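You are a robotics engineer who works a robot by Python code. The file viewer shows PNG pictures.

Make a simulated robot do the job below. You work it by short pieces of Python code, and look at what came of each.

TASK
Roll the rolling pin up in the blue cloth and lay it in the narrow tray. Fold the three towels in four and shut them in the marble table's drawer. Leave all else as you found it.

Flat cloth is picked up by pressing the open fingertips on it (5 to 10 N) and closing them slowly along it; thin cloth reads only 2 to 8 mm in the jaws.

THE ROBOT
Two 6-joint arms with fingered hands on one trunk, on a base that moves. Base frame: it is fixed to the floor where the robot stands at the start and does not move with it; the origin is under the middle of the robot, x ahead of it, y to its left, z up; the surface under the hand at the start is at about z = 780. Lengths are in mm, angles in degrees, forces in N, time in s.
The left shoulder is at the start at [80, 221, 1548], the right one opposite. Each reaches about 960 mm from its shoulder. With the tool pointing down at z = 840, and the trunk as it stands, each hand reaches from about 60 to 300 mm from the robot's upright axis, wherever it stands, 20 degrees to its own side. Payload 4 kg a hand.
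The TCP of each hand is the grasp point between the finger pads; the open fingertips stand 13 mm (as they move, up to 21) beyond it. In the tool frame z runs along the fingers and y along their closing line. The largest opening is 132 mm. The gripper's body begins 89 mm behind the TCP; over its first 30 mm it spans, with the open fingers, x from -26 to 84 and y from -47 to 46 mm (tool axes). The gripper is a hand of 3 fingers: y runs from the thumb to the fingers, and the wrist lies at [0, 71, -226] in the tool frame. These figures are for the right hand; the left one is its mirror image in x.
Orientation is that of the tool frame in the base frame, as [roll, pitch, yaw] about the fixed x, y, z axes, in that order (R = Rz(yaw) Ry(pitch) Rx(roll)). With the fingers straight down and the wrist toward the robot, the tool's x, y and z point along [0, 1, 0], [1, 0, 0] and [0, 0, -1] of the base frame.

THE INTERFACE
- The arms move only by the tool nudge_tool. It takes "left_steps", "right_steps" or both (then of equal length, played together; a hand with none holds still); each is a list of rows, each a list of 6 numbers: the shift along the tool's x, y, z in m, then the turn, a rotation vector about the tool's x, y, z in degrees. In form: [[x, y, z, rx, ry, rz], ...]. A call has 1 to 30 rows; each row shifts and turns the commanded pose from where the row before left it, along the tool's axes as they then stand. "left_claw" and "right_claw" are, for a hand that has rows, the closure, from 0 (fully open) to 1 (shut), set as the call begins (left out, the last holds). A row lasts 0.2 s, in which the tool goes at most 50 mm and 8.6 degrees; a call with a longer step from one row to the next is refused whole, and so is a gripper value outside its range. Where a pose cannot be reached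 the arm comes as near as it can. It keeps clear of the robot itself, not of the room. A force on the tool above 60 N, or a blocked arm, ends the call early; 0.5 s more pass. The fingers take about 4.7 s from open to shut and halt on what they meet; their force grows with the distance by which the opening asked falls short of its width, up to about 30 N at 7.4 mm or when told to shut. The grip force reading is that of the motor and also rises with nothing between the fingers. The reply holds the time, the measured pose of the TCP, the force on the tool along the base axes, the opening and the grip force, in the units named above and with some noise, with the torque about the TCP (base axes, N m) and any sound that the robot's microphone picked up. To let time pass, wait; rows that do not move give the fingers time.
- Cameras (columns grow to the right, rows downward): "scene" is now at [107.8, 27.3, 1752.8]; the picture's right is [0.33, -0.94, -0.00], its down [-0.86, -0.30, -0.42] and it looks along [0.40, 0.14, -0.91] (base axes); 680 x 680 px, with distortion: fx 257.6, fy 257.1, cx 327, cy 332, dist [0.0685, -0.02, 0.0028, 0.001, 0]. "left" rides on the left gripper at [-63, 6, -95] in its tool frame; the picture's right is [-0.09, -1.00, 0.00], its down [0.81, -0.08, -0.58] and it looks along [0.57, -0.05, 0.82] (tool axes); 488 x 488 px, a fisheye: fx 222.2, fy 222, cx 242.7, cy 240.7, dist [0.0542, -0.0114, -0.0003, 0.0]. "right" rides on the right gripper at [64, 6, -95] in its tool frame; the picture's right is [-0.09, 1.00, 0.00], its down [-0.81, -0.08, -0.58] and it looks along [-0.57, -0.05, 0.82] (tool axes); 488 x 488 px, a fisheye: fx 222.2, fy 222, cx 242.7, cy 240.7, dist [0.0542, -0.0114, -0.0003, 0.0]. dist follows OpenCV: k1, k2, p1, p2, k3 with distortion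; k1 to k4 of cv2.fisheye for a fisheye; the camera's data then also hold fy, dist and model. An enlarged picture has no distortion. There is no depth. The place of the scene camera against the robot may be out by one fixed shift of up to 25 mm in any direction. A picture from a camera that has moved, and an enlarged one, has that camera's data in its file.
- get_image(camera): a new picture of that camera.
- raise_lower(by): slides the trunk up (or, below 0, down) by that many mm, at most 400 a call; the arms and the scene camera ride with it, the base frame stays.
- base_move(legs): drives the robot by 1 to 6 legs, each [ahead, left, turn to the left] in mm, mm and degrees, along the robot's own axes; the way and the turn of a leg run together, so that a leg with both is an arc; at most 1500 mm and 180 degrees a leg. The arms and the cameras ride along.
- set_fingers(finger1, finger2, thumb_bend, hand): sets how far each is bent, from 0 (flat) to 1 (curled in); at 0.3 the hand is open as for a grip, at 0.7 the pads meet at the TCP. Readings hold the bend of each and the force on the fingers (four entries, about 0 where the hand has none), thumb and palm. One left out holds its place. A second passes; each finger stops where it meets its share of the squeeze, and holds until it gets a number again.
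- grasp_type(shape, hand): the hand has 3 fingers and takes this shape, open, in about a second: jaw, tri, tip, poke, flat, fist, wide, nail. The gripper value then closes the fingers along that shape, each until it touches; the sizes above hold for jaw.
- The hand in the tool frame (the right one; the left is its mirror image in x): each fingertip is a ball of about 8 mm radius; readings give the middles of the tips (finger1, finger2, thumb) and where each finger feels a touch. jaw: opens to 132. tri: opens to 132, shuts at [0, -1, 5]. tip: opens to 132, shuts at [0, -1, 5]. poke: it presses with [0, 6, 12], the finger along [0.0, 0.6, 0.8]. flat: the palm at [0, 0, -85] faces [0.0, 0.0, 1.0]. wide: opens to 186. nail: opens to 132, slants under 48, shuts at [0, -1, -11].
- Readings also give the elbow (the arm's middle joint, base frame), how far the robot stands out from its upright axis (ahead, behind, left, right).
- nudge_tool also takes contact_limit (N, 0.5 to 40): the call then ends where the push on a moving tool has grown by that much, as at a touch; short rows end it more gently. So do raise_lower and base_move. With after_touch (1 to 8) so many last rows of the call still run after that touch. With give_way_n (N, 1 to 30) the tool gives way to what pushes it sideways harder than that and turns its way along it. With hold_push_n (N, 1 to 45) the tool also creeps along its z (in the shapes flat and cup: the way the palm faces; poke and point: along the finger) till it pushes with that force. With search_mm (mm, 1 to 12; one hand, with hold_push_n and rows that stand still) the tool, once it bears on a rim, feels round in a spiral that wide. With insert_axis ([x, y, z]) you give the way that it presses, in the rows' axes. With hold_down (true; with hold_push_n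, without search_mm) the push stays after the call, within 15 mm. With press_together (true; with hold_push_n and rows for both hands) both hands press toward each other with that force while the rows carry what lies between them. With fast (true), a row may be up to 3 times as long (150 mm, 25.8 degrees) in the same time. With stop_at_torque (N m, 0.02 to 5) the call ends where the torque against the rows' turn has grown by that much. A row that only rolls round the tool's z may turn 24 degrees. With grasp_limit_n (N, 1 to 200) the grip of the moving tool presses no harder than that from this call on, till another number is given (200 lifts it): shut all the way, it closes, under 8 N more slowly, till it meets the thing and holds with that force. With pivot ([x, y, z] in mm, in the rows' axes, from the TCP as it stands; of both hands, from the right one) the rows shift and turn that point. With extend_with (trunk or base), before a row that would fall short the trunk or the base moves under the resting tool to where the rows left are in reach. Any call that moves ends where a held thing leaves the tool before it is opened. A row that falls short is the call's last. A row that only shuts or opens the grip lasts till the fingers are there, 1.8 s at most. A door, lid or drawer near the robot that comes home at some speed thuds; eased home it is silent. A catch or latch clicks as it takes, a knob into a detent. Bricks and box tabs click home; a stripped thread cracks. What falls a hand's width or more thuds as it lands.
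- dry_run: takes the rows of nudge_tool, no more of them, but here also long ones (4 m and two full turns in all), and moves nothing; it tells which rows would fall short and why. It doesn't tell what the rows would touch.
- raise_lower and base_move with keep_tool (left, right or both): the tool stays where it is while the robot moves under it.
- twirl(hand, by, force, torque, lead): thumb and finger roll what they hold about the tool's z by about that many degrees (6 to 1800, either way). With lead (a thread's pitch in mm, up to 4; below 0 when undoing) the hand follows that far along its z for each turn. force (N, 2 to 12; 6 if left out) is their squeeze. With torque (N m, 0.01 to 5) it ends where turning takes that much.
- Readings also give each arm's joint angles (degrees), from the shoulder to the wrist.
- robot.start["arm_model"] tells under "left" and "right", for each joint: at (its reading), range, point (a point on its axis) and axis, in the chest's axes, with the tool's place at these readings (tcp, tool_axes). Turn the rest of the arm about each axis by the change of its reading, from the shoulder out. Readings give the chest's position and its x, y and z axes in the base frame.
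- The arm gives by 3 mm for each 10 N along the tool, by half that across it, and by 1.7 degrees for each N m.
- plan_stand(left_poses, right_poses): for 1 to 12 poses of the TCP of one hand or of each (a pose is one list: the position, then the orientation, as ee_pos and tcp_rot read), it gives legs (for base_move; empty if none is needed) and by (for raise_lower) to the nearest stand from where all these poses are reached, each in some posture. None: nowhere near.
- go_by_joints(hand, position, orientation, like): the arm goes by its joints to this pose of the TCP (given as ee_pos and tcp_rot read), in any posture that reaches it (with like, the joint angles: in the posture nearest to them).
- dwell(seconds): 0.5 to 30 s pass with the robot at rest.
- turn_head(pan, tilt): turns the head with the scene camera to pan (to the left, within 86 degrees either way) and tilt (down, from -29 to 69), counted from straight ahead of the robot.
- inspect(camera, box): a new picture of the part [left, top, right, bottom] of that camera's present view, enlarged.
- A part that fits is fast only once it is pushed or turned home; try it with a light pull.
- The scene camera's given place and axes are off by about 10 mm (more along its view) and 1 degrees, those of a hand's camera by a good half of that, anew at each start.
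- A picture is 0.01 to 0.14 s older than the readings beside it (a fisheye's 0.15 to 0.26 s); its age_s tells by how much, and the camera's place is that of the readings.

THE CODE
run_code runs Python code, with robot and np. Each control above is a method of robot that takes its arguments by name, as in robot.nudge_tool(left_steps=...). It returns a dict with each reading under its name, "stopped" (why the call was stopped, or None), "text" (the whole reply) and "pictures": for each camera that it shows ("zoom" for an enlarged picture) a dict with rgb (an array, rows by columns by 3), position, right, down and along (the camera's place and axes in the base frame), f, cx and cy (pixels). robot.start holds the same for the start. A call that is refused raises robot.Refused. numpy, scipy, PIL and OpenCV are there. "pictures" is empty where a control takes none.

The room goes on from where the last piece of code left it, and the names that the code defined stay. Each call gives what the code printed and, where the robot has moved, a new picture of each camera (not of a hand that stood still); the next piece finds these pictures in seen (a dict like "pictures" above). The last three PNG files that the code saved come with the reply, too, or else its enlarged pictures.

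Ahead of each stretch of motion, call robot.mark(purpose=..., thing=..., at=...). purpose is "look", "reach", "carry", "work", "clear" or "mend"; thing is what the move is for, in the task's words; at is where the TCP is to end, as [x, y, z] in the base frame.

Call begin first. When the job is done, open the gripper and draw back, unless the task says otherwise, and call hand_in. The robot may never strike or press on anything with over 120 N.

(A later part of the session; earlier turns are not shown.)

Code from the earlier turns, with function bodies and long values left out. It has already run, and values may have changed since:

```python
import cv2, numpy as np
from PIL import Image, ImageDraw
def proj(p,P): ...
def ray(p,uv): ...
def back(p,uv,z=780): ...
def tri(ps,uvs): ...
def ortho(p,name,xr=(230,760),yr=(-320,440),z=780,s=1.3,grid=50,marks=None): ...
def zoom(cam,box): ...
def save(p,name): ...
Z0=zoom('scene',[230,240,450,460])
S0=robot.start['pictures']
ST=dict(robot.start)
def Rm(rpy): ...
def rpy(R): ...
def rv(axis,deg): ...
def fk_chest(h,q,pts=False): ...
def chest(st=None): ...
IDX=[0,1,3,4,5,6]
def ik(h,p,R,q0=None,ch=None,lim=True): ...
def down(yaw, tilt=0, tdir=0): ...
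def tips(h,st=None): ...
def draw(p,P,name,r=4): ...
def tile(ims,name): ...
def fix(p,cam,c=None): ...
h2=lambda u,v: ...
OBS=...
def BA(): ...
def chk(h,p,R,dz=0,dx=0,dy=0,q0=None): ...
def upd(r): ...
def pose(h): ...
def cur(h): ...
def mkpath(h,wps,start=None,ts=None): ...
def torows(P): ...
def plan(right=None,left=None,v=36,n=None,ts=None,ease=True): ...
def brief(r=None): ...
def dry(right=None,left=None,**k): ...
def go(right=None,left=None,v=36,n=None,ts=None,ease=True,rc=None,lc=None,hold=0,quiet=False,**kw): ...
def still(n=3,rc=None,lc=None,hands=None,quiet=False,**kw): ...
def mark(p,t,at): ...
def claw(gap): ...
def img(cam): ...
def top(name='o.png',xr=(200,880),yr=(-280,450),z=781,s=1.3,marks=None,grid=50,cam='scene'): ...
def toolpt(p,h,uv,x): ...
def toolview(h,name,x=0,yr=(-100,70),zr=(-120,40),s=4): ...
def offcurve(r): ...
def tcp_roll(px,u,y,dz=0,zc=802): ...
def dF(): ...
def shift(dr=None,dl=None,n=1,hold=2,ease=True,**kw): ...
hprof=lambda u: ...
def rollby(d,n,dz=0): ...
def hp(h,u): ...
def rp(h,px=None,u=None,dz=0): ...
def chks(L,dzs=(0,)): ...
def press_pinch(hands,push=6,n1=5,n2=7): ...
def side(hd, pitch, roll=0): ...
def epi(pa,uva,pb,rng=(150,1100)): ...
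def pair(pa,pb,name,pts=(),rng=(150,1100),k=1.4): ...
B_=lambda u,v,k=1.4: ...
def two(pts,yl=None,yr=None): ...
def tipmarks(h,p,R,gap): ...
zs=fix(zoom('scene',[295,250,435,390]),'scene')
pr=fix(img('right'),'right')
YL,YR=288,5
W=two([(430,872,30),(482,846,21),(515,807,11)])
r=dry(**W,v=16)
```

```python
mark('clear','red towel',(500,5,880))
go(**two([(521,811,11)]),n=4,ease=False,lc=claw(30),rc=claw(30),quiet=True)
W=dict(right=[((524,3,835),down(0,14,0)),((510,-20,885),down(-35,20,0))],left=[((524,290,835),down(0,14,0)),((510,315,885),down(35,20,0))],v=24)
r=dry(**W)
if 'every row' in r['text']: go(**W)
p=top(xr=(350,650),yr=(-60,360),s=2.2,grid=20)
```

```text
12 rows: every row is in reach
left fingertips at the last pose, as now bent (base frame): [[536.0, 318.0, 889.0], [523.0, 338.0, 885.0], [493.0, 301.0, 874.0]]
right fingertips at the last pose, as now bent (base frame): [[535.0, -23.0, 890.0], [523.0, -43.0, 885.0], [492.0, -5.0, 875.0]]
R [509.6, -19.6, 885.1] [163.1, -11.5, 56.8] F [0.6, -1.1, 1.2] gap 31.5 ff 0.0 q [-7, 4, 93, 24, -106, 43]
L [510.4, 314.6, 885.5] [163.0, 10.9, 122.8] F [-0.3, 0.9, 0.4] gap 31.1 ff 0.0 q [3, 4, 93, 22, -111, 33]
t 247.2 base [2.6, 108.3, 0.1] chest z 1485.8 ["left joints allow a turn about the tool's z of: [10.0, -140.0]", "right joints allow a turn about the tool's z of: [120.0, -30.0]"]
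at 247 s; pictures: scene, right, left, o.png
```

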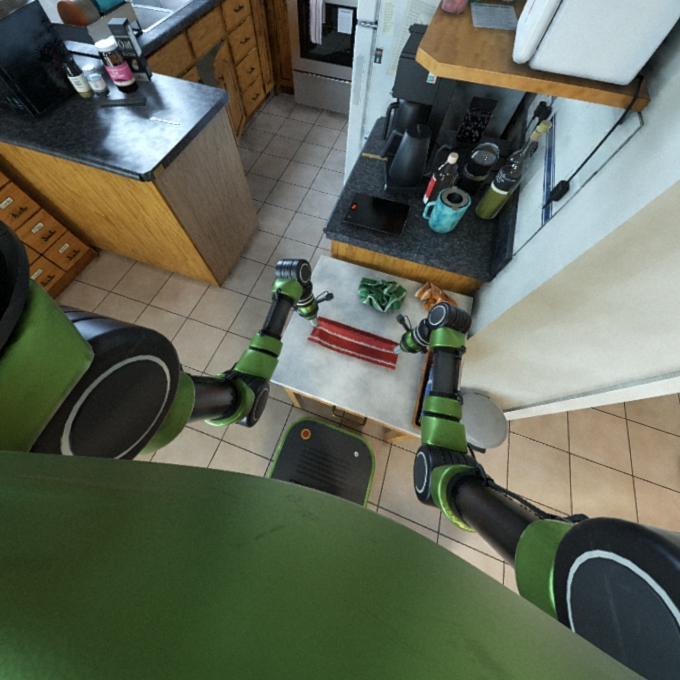

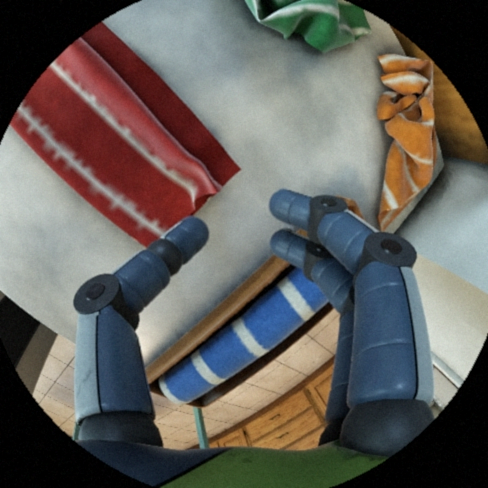

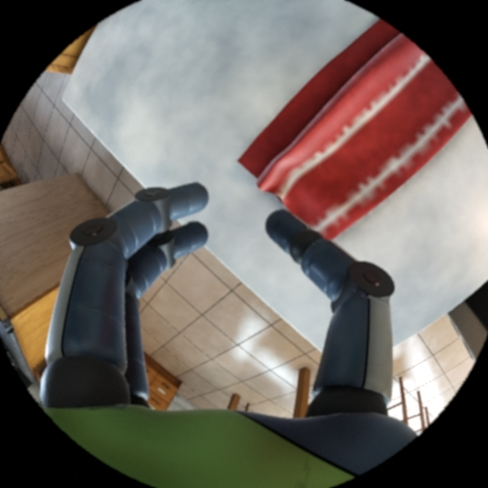

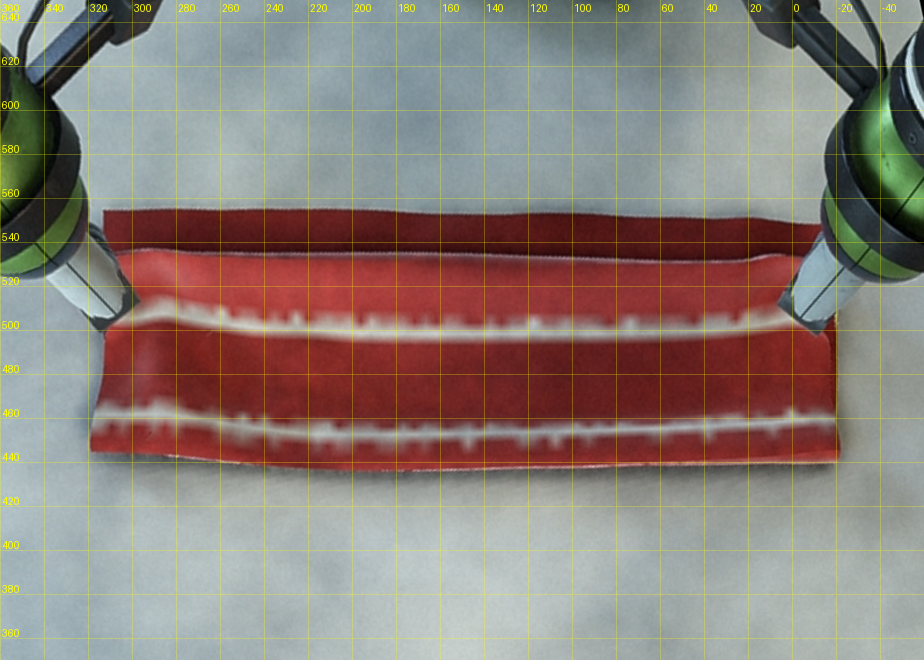

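```python
za=fix(zoom('right',[160,130,260,230]),'right');zb=fix(zoom('left',[220,125,320,225]),'left');zs=fix(zoom('scene',[300,300,410,410]),'scene')
tile([Image.fromarray(z['rgb']).resize((800,800),Image.LANCZOS) for z in(zb,za)],'a.png');save(zs,'b.png')
```

```text
at 247 s; pictures: a.png, b.png
```

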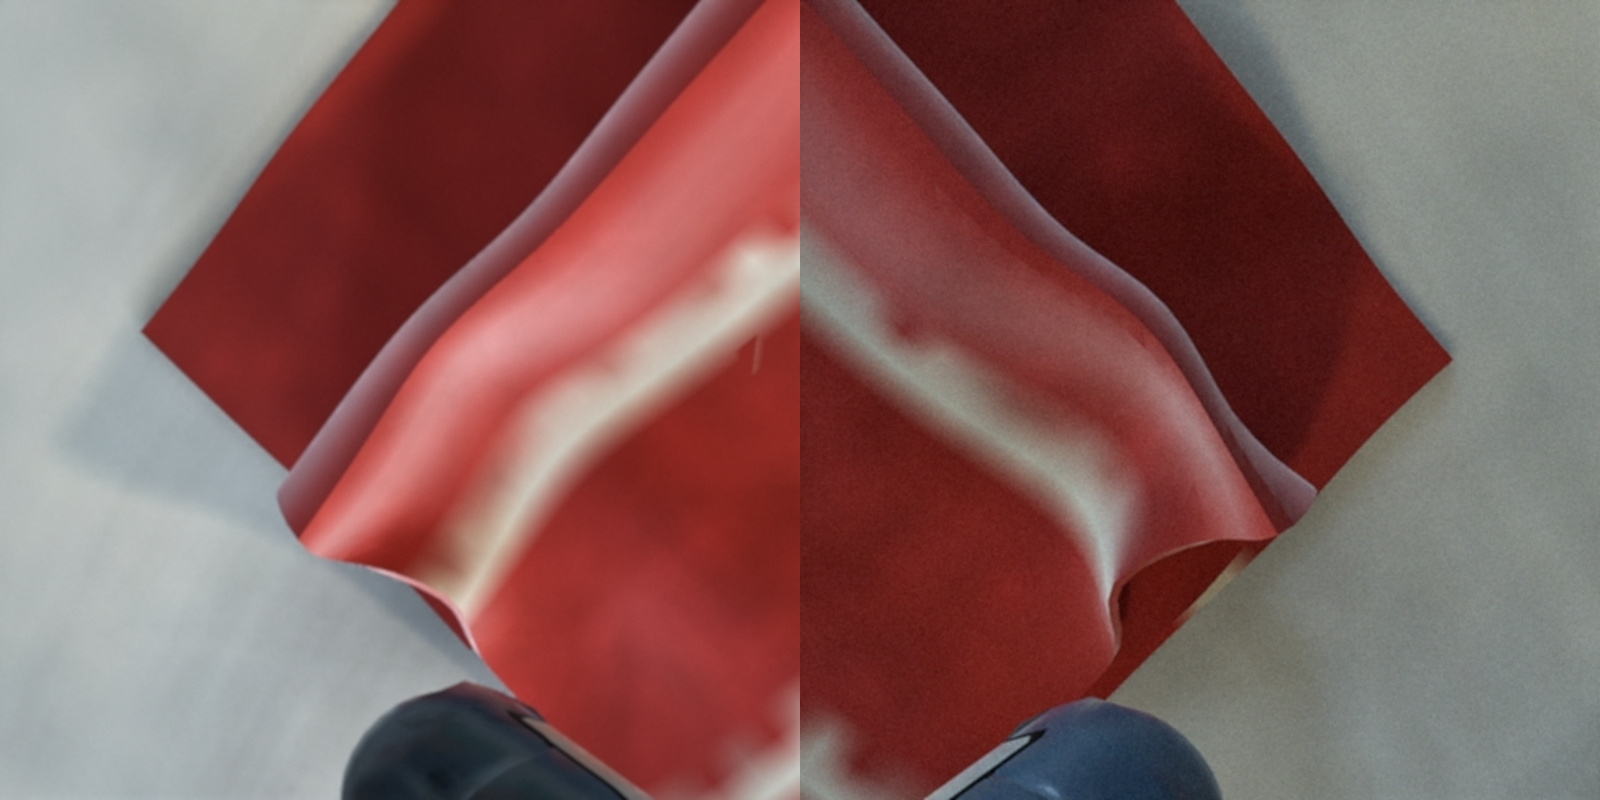

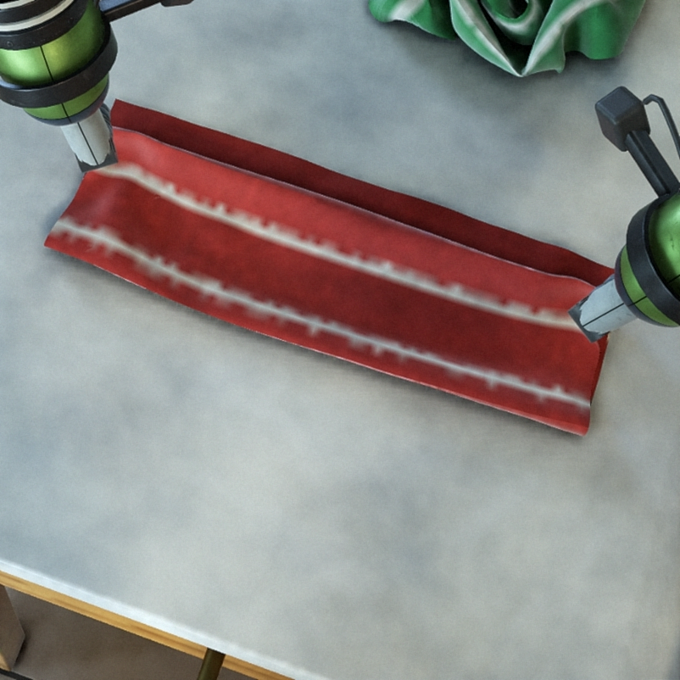

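```python
kk=488/800
pair(zb,zs,'a.png',[np.array(p)*kk for p in[(277,497),(305,545),(410,582),(470,645),(143,330)]],rng=(120,230),k=1.4)
pair(za,zs,'b.png',[(np.array(p)-[800,0])*kk for p in[(1315,492),(1275,538),(1115,595),(1190,612),(1452,358)]],rng=(120,230),k=1.4)
for z in (790,800):
    print(z,back(zb,[np.array(p)*kk for p in[(277,497),(400,325),(305,545),(410,582),(470,645)]],z)[:,:2].round().tolist(),back(za,[(np.array(p)-[800,0])*kk for p in[(1315,492),(1160,300),(1275,538),(1115,595),(1190,612)]],z)[:,:2].round().tolist())
```

```text
790 [[525.0, 315.0], [528.0, 290.0], [519.0, 317.0], [505.0, 311.0], [494.0, 311.0]] [[524.0, -19.0], [526.0, 9.0], [516.0, -20.0], [497.0, -11.0], [502.0, -19.0]]
800 [[525.0, 313.0], [527.0, 289.0], [518.0, 314.0], [506.0, 308.0], [495.0, 309.0]] [[523.0, -17.0], [525.0, 10.0], [516.0, -18.0], [498.0, -9.0], [503.0, -17.0]]
at 247 s; pictures: a.png, b.png
```

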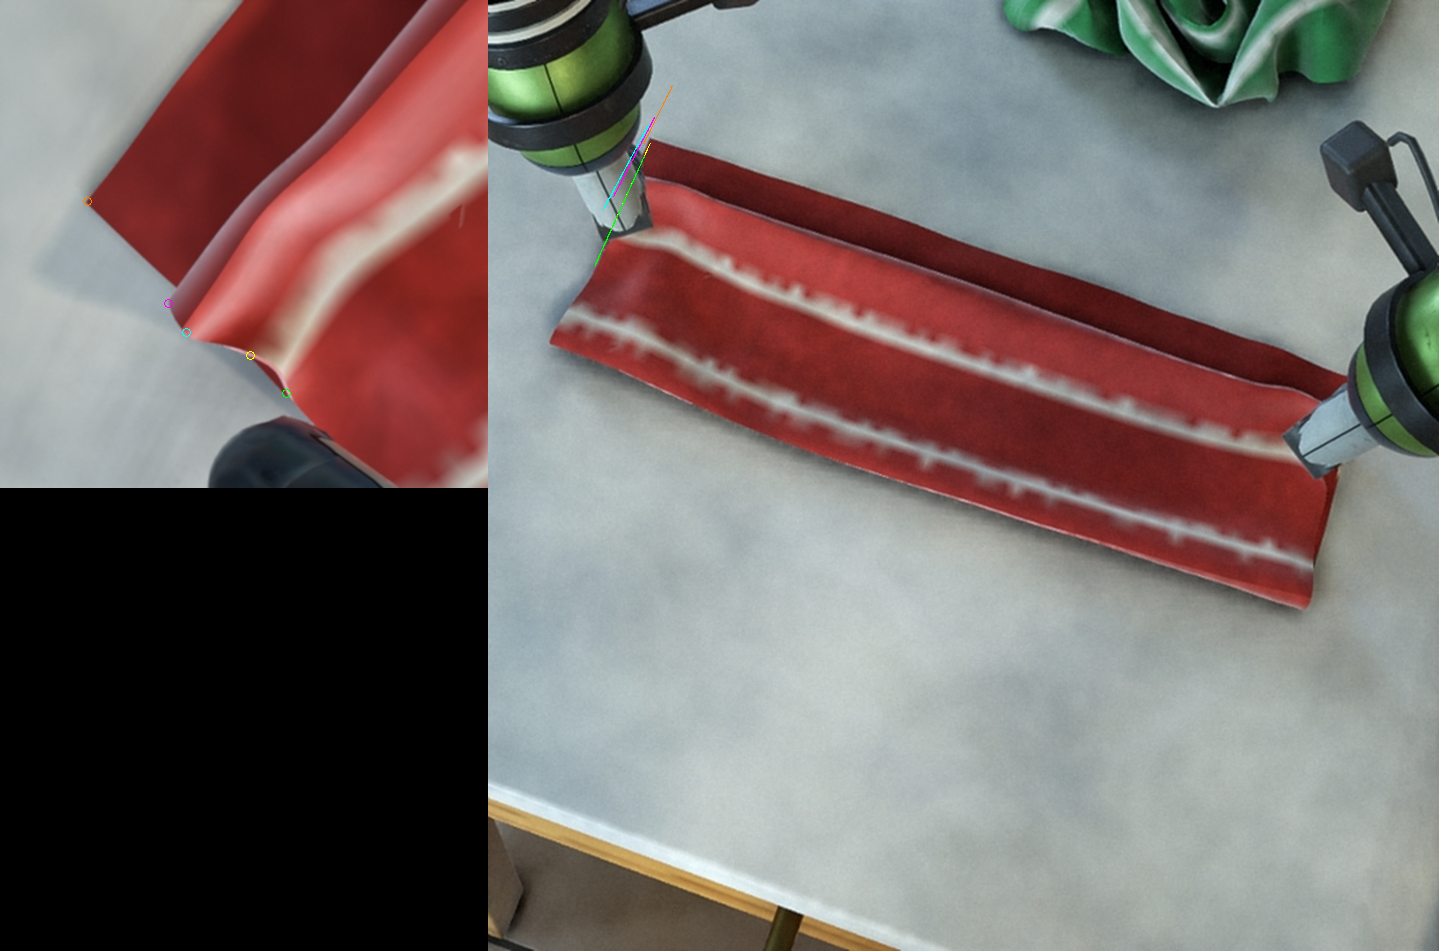

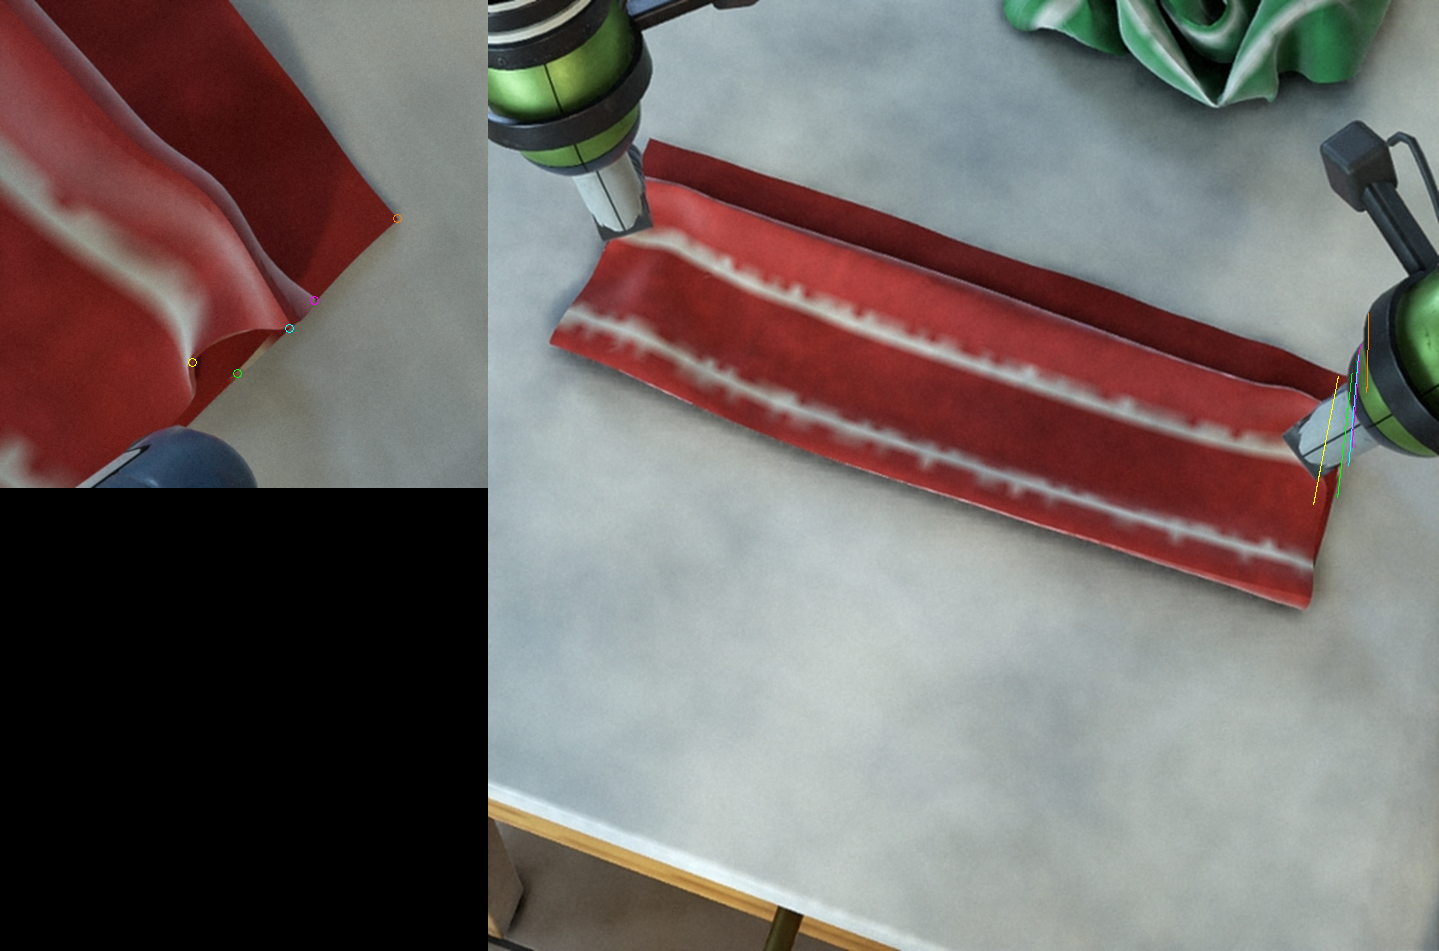

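```python
zh=fix(zoom('scene',[320,385,380,445]),'scene')
Z0f=fix(Z0,'scene')
for z in (690,720): print(z,proj(Z0f,[(231,136,z),(231,32,z)]),proj(zh,[(231,136,z),(231,32,z)]))
c=Image.fromarray(Z0['rgb']).crop((220,480,360,580)).resize((980,700),Image.LANCZOS)
tile([c,Image.fromarray(zh['rgb'])],'a.png')
```

```text
690 [[238.8 521.2]
 [316.  550. ]] [[150.8 345.3]
 [458.4 460.5]]
720 [[237.2 517.7]
 [316.5 547.3]] [[153.1 334. ]
 [470.  452.5]]
at 247 s; pictures: a.png
```

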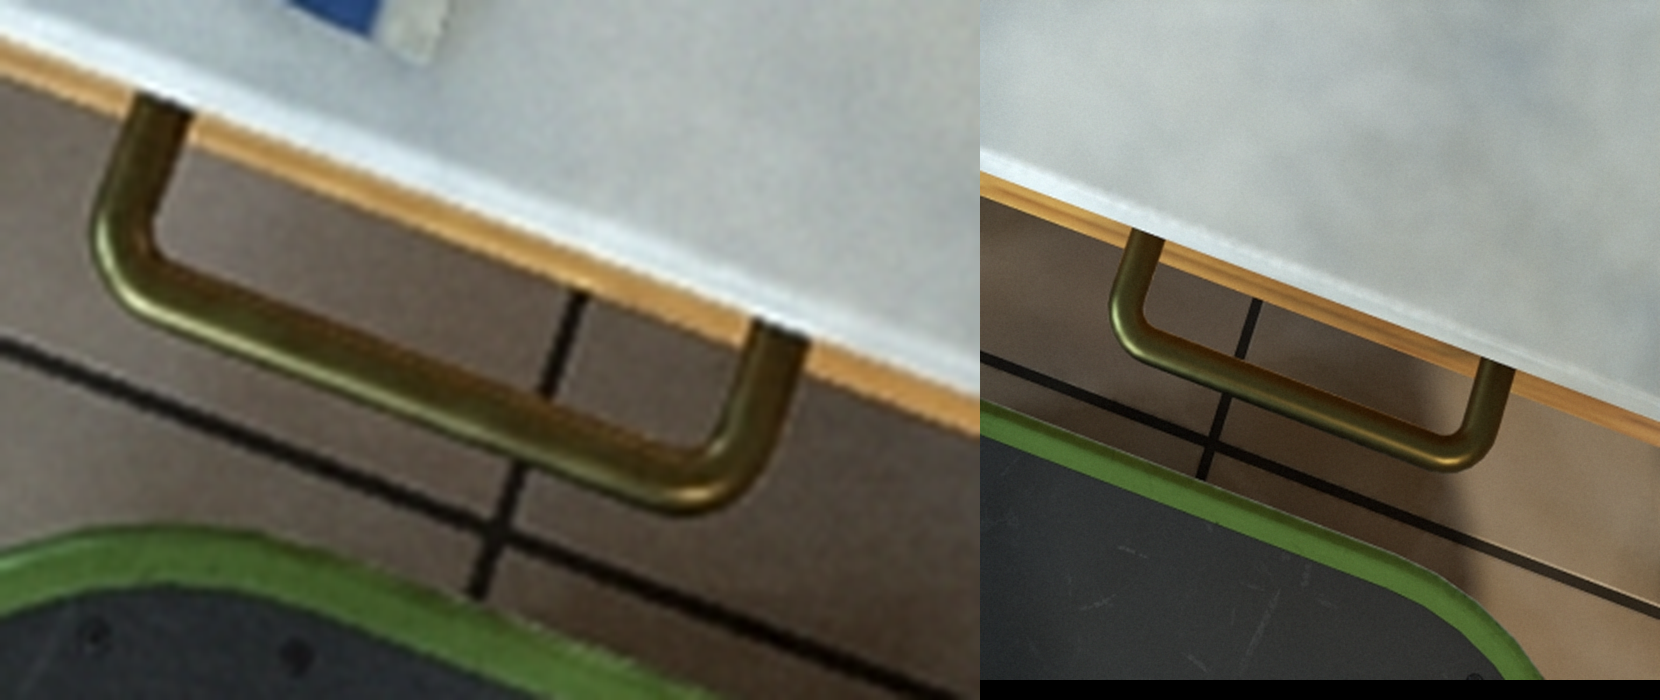

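```python
f7=lambda u,v:(220+u/7-.43,480+v/7-.43)
print(tri([Z0f,zh],[f7(135,278),(1131-980,336)]),tri([Z0f,zh],[f7(708,478),(1466-980,448)]),tri([Z0f,zh],[f7(163,100),(1149-980,234)]),tri([Z0f,zh],[f7(782,322),(1498-980,362)]))
c,C=chest()
for dx in(0,-120):
  for h in('right','left'):
    for t in(50,65):
      for x in(232,110):
        q,e=chk(h,(x,84,715),down(0,t,0),0,dx);print(dx,h,t,x,q[IDX].round(),round(e))
```

```text
(array([233.5, 136.9, 689.8]), [0.3, 0.3]) (array([233.6,  27.1, 714.8]), [1.0, 1.0]) (array([262.7, 141.5, 708.4]), [0.7, 0.7]) (array([264.5,  23.5, 699.9]), [0.4, 0.4])
0 right 50 232 [-83. -18.  78. -11. -59.  89.] 0
0 right 50 110 [-107.  -16.   78.   -7.  -65.  111.] 29
0 right 65 232 [-96. -13.  66. -29. -59. 113.] 0
0 right 65 110 [-107.  -10.   67.  -19.  -66.  118.] 69
0 left 50 232 [-84. -11.  73. -11. -61.  89.] 0
0 left 50 110 [-107.   -9.   72.   -8.  -66.  111.] 17
0 left 65 232 [-95.  -7.  60. -29. -59. 112.] 0
0 left 65 110 [-107.   -3.   60.  -20.  -66.  118.] 57
-120 right 50 232 [-54. -11.  73. -10. -56.  59.] 0
-120 right 50 110 [-83. -18.  78. -11. -59.  89.] 0
-120 right 65 232 [-63. -10.  63. -32. -46.  85.] 0
-120 right 65 110 [-97. -13.  66. -29. -59. 114.] 0
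-120 left 50 232 [-59.  -6.  67. -10. -57.  64.] 0
-120 left 50 110 [-85. -11.  73. -11. -61.  90.] 0
-120 left 65 232 [-68.  -4.  57. -32. -48.  88.] 0
-120 left 65 110 [-96.  -7.  60. -29. -59. 112.] 0
at 247 s; pictures: none, as the robot has not moved
```

```python
pr=fix(img('right'),'right');pl=fix(img('left'),'left')
ortho(pr,'a.png',xr=(-1600,400),yr=(-1100,1100),z=0,s=.42,grid=200)
ortho(fix(S0['right'],'right'),'b.png',xr=(-1600,400),yr=(-1100,1100),z=0,s=.42,grid=200)
pg=[o[1] for o in OBS if o[0]=='right'][0]
ortho(fix(img('scene'),'scene'),'c.png',xr=(-1000,1000),yr=(-1100,1100),z=0,s=.42,grid=200)
```

```text
at 247 s; pictures: a.png, b.png, c.png
```

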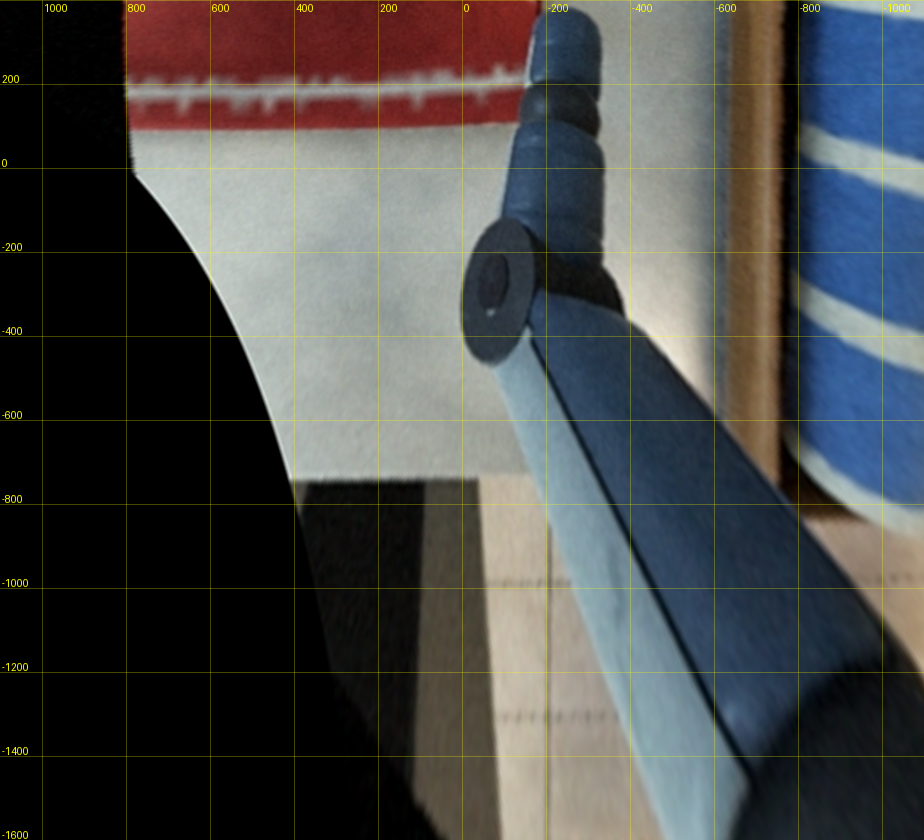

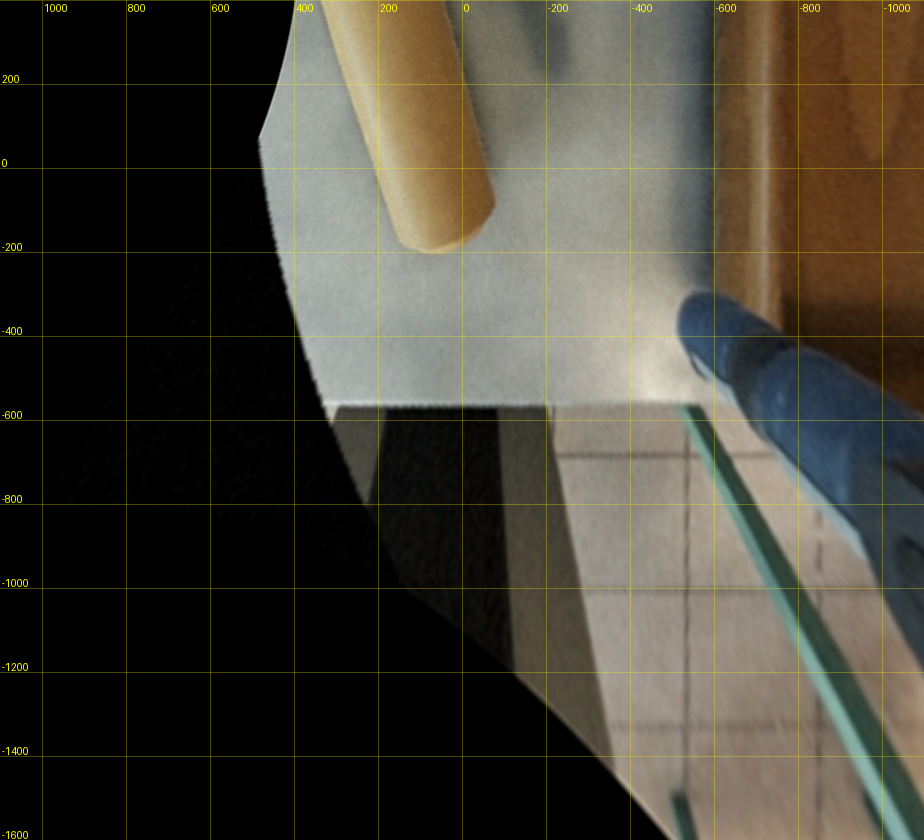

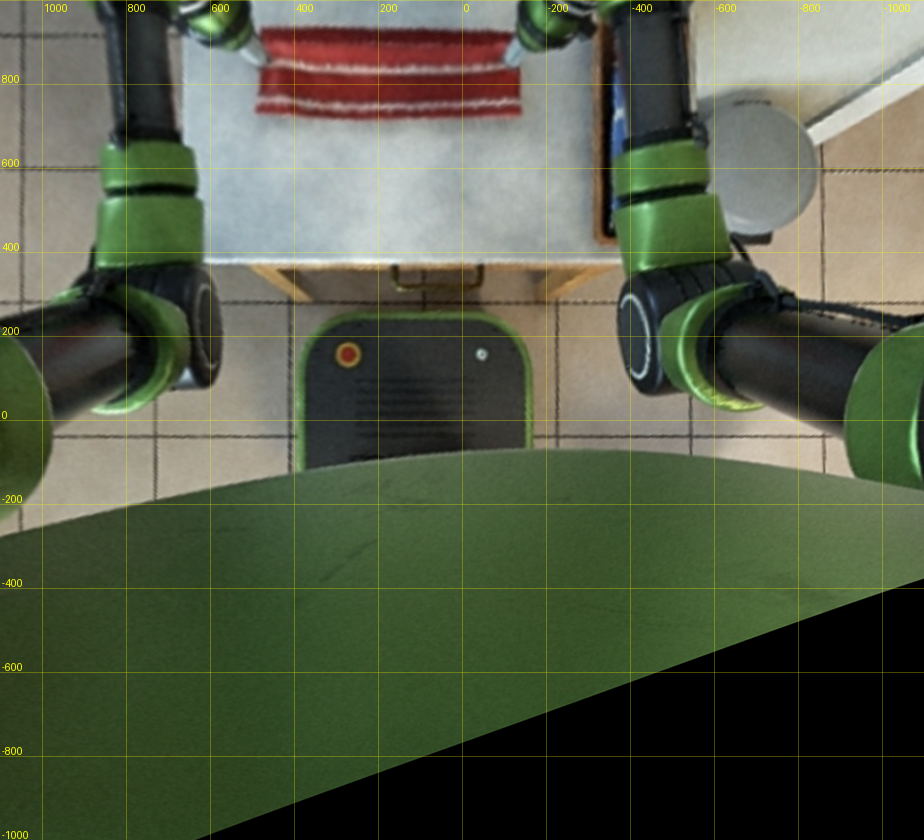

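```python
for dz in(-50,-70):
  for hd in(0,-15):
    for x in(180,235,110,0):
        q,e=chk('left',(x,88,703),down(hd,66,hd),dz,-260);print(dz,hd,x,q[IDX].round(),round(e),fk_chest('left',q,True)[2][5].round(),fk_chest('left',q,True)[2][3].round())
```

```text
-50 0 180 [-53.  -2.  63. -28. -48.  69.] 0 [ 261.  -21. -576.] [  91.  202. -376.]
-50 0 235 [-45.   4.  56. -27. -44.  62.] 0 [ 316.  -21. -576.] [ 121.  175. -371.]
-50 0 110 [-65.  -8.  69. -30. -53.  81.] 0 [ 191.  -21. -576.] [  71.  233. -376.]
-50 0 0 [-89. -12.  72. -29. -63. 103.] 0 [  81.  -20. -576.] [  76.  258. -374.]
-50 -15 180 [-46.  -7.  68. -20. -40.  44.] 0 [ 267.   25. -576.] [  71.  226. -376.]
-50 -15 235 [-39.  -1.  61. -17. -38.  35.] 0 [ 322.   25. -576.] [ 103.  199. -375.]
-50 -15 110 [-58. -13.  73. -26. -44.  60.] 0 [ 197.   25. -576.] [  51.  262. -373.]
-50 -15 0 [-87. -18.  77. -31. -55.  89.] 0 [  87.   25. -576.] [  73.  299. -368.]
-70 0 180 [-53.  -4.  69. -26. -51.  67.] 0 [ 261.  -21. -556.] [  83.  212. -376.]
-70 0 235 [-45.   1.  63. -25. -48.  59.] 0 [ 316.  -21. -556.] [ 110.  186. -373.]
-70 0 110 [-65. -10.  74. -28. -56.  79.] 0 [ 191.  -21. -556.] [  66.  244. -375.]
-70 0 0 [-89. -14.  78. -29. -67. 101.] 0 [  81.  -20. -556.] [  76.  271. -373.]
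-70 -15 180 [-46.  -9.  74. -19. -44.  42.] 0 [ 267.   25. -556.] [  62.  235. -376.]
-70 -15 235 [-39.  -3.  67. -15. -42.  33.] 0 [ 322.   25. -556.] [  92.  208. -376.]
-70 -15 110 [-58. -15.  79. -24. -47.  57.] 0 [ 197.   25. -556.] [  45.  272. -371.]
-70 -15 0 [-87. -20.  82. -30. -58.  87.] 0 [  87.   25. -556.] [  72.  311. -365.]
at 247 s; pictures: none, as the robot has not moved
```

```python
mark('reach','drawer handle',(185,86,724))
r=upd(robot.base_move(legs=[[-240,0,0]]));brief(r)
RD=down(0,66,0);HB=np.array([233,84,703.])
W=dict(left=[((205,240,850),down(20,38,0)),((172,125,755),down(4,60,0)),(HB-52*RD[:,2],RD)],v=34)
r=dry(**W)
if 'every row' in r['text']: go(**W,lc=claw(38))
zh2=fix(zoom('scene',[320,310,440,430]),'scene');pl=fix(img('left'),'left')
pair(zh2,pl,'a.png',k=2)
```

```text
R [276.4, -20.2, 885.0] [163.1, -11.5, 56.8] F [0.1, -0.6, 1.3] gap 31.5 ff 0.0 q [-7, 4, 93, 24, -107, 43]
L [277.0, 314.5, 884.4] [163.0, 10.9, 122.8] F [-0.2, -0.5, 0.6] gap 31.1 ff 0.1 q [3, 4, 93, 22, -111, 32]
t 249.8 base [-235.4, 109.0, 0.1] chest z 1485.8 []
12 rows: every row is in reach
left fingertips at the last pose, as now bent (base frame): [[199.0, 72.0, 743.0], [199.0, 96.0, 743.0], [179.0, 84.0, 701.0]]
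R [275.2, -20.7, 885.4] [163.1, -11.5, 56.8] F [-0.3, -1.4, 1.2] gap 31.5 ff 0.0 q [-7, 4, 93, 24, -107, 43]
L [184.4, 83.7, 724.7] [113.7, 0.0, 89.9] F [0.8, -0.1, 1.8] gap 38.8 ff 0.1 q [-57, 0, 55, -32, -44, 78]
t 252.7 base [-235.4, 109.0, 0.1] chest z 1485.9 ["left joints allow a turn about the tool's z of: [60.0, -40.0]"]
at 253 s; pictures: scene, right, left, a.png
```

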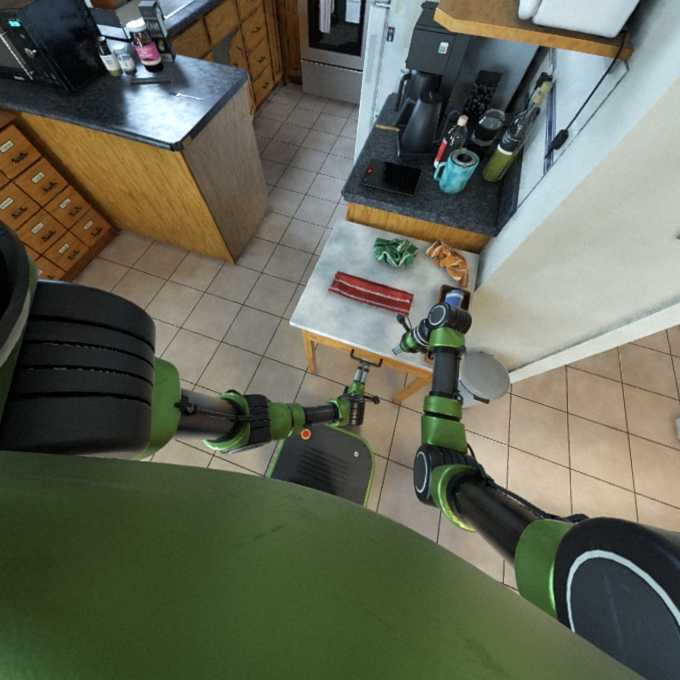

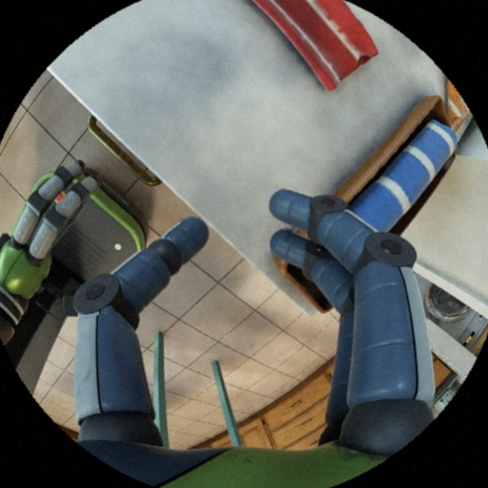

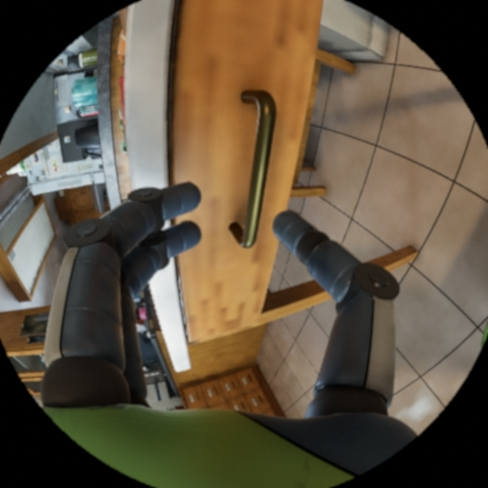

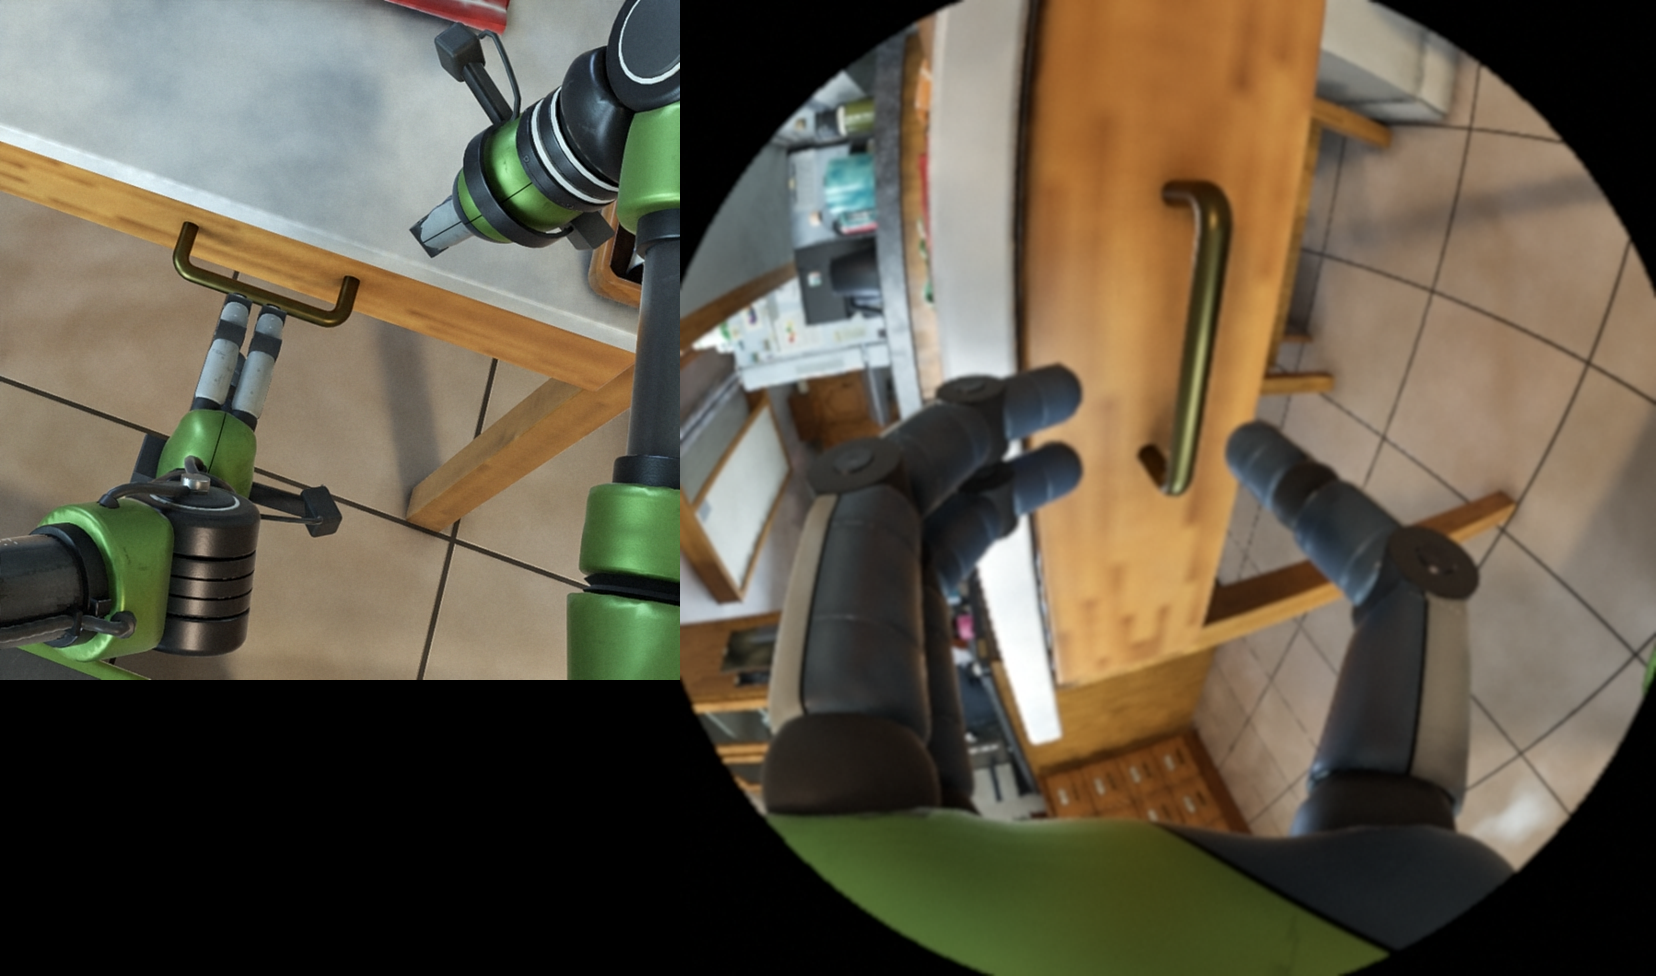

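```python
f2=lambda u,v:((u-680-.5)/2,(v-.5)/2)
for a,b in[((183,268),(1177,483)),((335,320),(1211,207)),((191,227),(1147,454)),((352,282),(1171,194))]: print(tri([zh2,pl],[a,f2(*b)]))
print(tri([zh2,zh],[(183,268),(1131-980,336)]),tri([zh2,zh],[(335,320),(1466-980,448)]))
def backx(p,uv,x): d=ray(p,uv);o=np.array(p['position']);return o+d*((x-o[0])/d[:,0])[:,None]
print(backx(pl,[f2(1058,686),f2(1200,628),f2(1030,200),f2(1300,200)],276))
```

```text
(array([235.6, 137.8, 686.9]), [0.7, 0.7])
(array([234.1,  25.1, 688.9]), [1.3, 1.3])
(array([266.7, 141.5, 688.6]), [0.9, 0.9])
(array([264.7,  21.4, 690.2]), [1.0, 1.0])
(array([233.7, 137.5, 690.8]), [0.7, 0.7]) (array([239.7,  24. , 672.7]), [0.9, 0.9])
[[276.  352.5 746.4]
 [276.  325.5 624.1]
 [276.   25.2 742.1]
 [276.   13.  618.6]]
at 253 s; pictures: none, as the robot has not moved
```

```python
HB=np.array([235,82,688.]);RD=down(0,66,0)
mark('reach','drawer handle',HB+2*RD[:,2])
W=dict(left=[(HB-25*RD[:,2],RD),(HB+2*RD[:,2],RD)],v=16)
r=dry(left=W['left']+[(HB+2*RD[:,2]-[235,0,0],RD)])
if 'every row' in r['text']:
    go(**W,quiet=True)
    still(6,lc=1,grasp_limit_n=20);print(ST['left_fingertips'],ST['left_finger forces'])
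```

```text
14 rows: every row is in reach
left fingertips at the last pose, as now bent (base frame): [[18.0, 70.0, 710.0], [18.0, 94.0, 710.0], [-5.0, 82.0, 660.0]]
R [275.8, -20.9, 885.2] [163.2, -11.5, 56.8] F [-0.2, -1.5, 1.1] gap 31.5 ff 0.1 q [-7, 4, 93, 24, -107, 43]
L [239.1, 82.6, 686.1] [114.2, 0.2, 89.9] F [3.9, -1.2, 0.4] gap 0.0 ff 20.3 q [-49, 18, 19, -47, -27, 89]
t 258.0 base [-235.4, 109.0, 0.1] chest z 1485.8 ["left joints allow a turn about the tool's z of: [0.0, -30.0]"]
[[-11.4, -0.4, 2.7], [12.5, 0.4, 2.3], [0.1, -5.7, 1.8]] [0.1, 0.0, 0.0, 0.0, 16.0, 0.1]
at 258 s; pictures: scene, left
```

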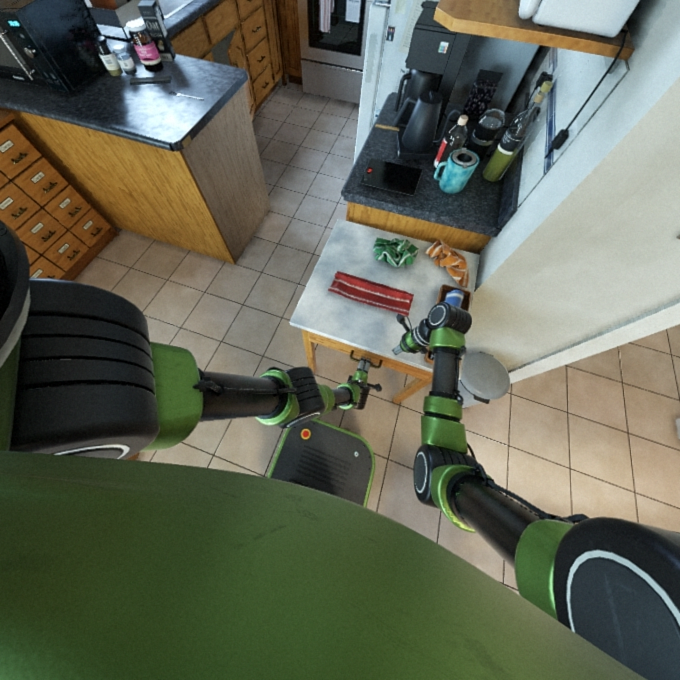

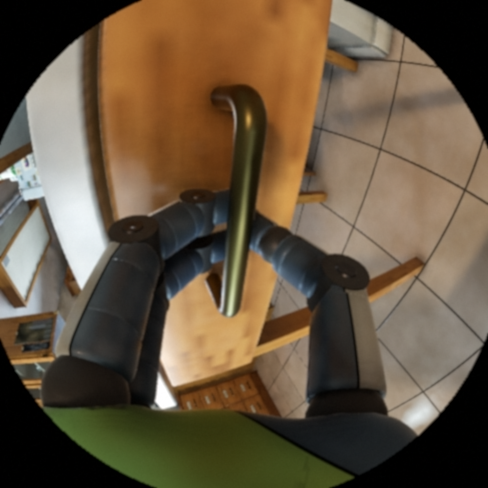

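```python
mark('work','drawer',(3,82.5,686))
P0=pose('left')[0].copy();P0[2]=686.5
r=go(left=[(P0-[35,0,0],RD)],n=6,ease=False,contact_limit=25)
if not r['stopped'] and abs(ST['left_wrist_force'][0])<20:
    r=go(left=[(P0-[195,0,0],RD)],v=20)
    if not r['stopped']: r=go(left=[(P0-[238,0,0],RD)],n=7,ease=False,contact_limit=15)
p=top(xr=(-40,400),yr=(-240,420),z=745,s=1.4)
```

```text
R [275.8, -20.7, 885.2] [163.2, -11.5, 56.8] F [-0.2, -1.4, 1.1] gap 31.5 ff 0.1 q [-7, 4, 93, 24, -107, 43]
L [204.7, 82.7, 686.2] [113.9, -0.1, 90.0] F [4.2, -1.1, -0.7] gap 0.0 ff 20.3 q [-54, 11, 31, -42, -32, 88]
t 259.9 base [-235.4, 109.1, 0.1] chest z 1485.8 ["left joints allow a turn about the tool's z of: [20.0, -30.0]"]
R [275.8, -20.4, 885.2] [163.2, -11.5, 56.8] F [-0.1, -1.4, 1.0] gap 31.5 ff 0.0 q [-7, 4, 93, 24, -107, 43]
L [43.6, 82.8, 686.4] [113.8, -0.1, 90.1] F [4.2, 0.7, -2.9] gap 0.0 ff 20.0 q [-86, -1, 46, -36, -49, 110]
t 262.6 base [-235.4, 109.1, 0.1] chest z 1485.8 ["left joints allow a turn about the tool's z of: [40.0, -40.0]"]
R [275.8, -20.5, 885.3] [163.2, -11.5, 56.8] F [0.1, -1.1, 1.4] gap 31.5 ff 0.0 q [-7, 4, 93, 24, -107, 43]
L [0.5, 82.8, 686.6] [114.2, 0.0, 90.1] F [4.9, 1.1, -3.6] gap 0.0 ff 19.8 q [-96, -1, 47, -33, -53, 117]
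t 265.1 base [-235.4, 109.0, 0.1] chest z 1485.8 ["left joints allow a turn about the tool's z of: [40.0, -30.0]"]
at 265 s; pictures: scene, left, o.png
```

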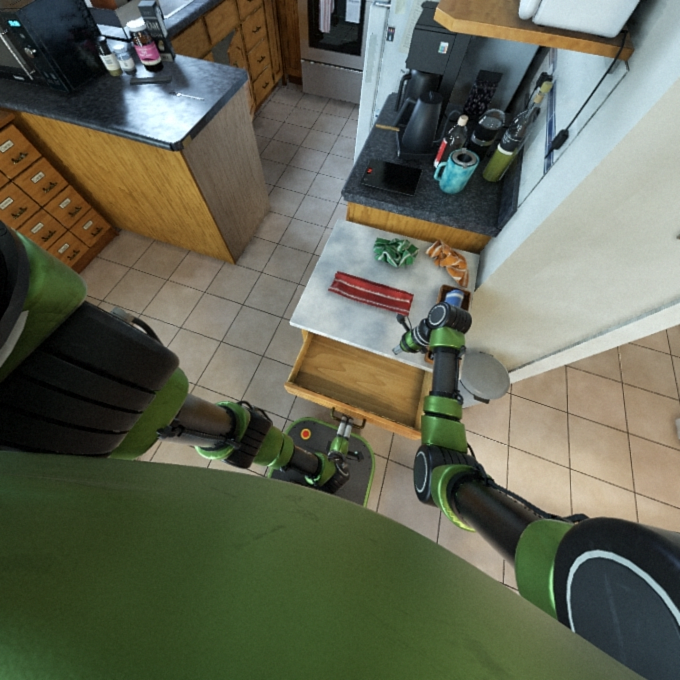

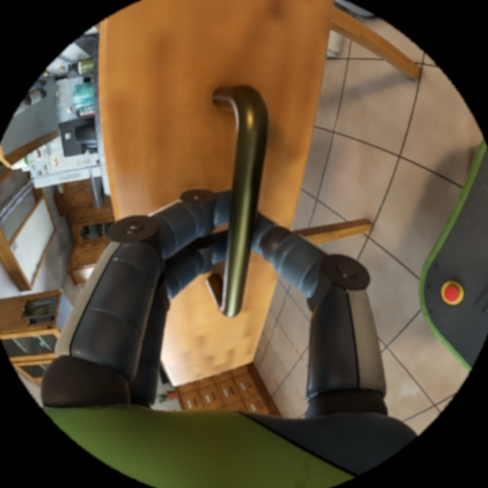

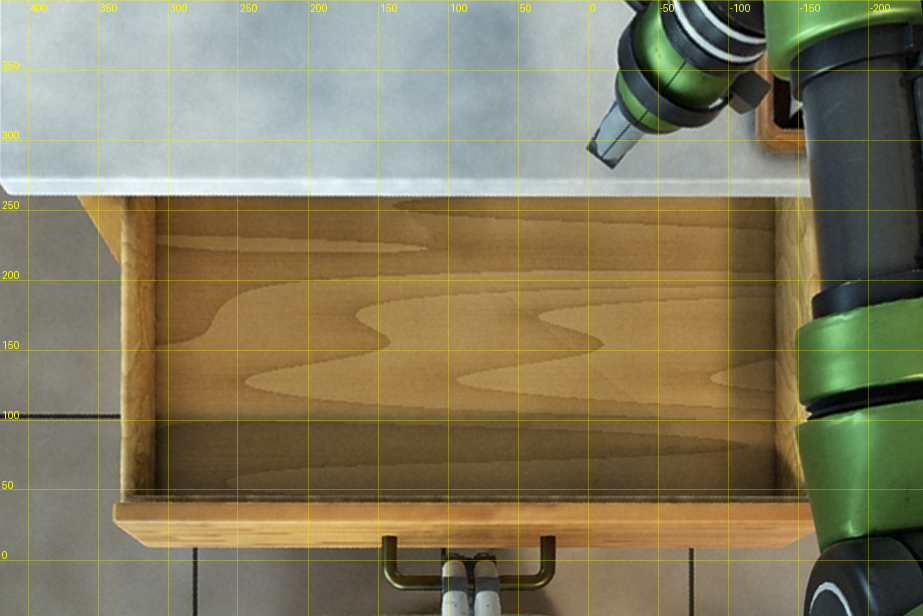

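```python
mark('clear','drawer handle',(170,390,900))
still(5,lc=claw(36),grasp_limit_n=12);print(ST['left_fingertips'])
P0=pose('left')[0]
W=dict(left=[(P0+[-22,6,10],down(-3,62,-3)),(P0+[-32,50,70],down(-5,52,-8)),((40,260,850),down(15,42,-10)),((190,390,905),down(40,35,-10))],v=32)
r=dry(**W)
if 'every row' in r['text'] and ST['left_finger_gap']>30: go(**W)
```

```text
R [275.5, -20.6, 885.3] [163.1, -11.5, 56.8] F [-0.2, -1.1, 1.5] gap 31.5 ff 0.1 q [-7, 4, 93, 24, -106, 43]
L [-0.3, 82.7, 685.7] [114.3, 0.0, 90.0] F [-0.4, -0.4, 0.6] gap 36.0 ff 0.1 q [-95, -1, 47, -33, -53, 117]
t 268.2 base [-235.4, 109.1, 0.1] chest z 1485.8 ["left joints allow a turn about the tool's z of: [40.0, -30.0]"]
[[-11.7, 24.9, 4.9], [11.5, 26.7, 5.3], [0.1, -27.0, 3.7]]
18 rows: left hand would fall short: row 13, 14, 15, 16, 17, 18 (row 13: the arm would meet the robot's body; short by 21.0 mm and 3.0 degrees; another posture of the arm reaches the last pose; with extend_with the robot looks for a place from which the rows are in reach)
left fingertips at the last pose, as now bent (base frame): [[214.0, 396.0, 918.0], [202.0, 415.0, 908.0], [173.0, 371.0, 894.0]]
at 268 s; pictures: scene, left
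```

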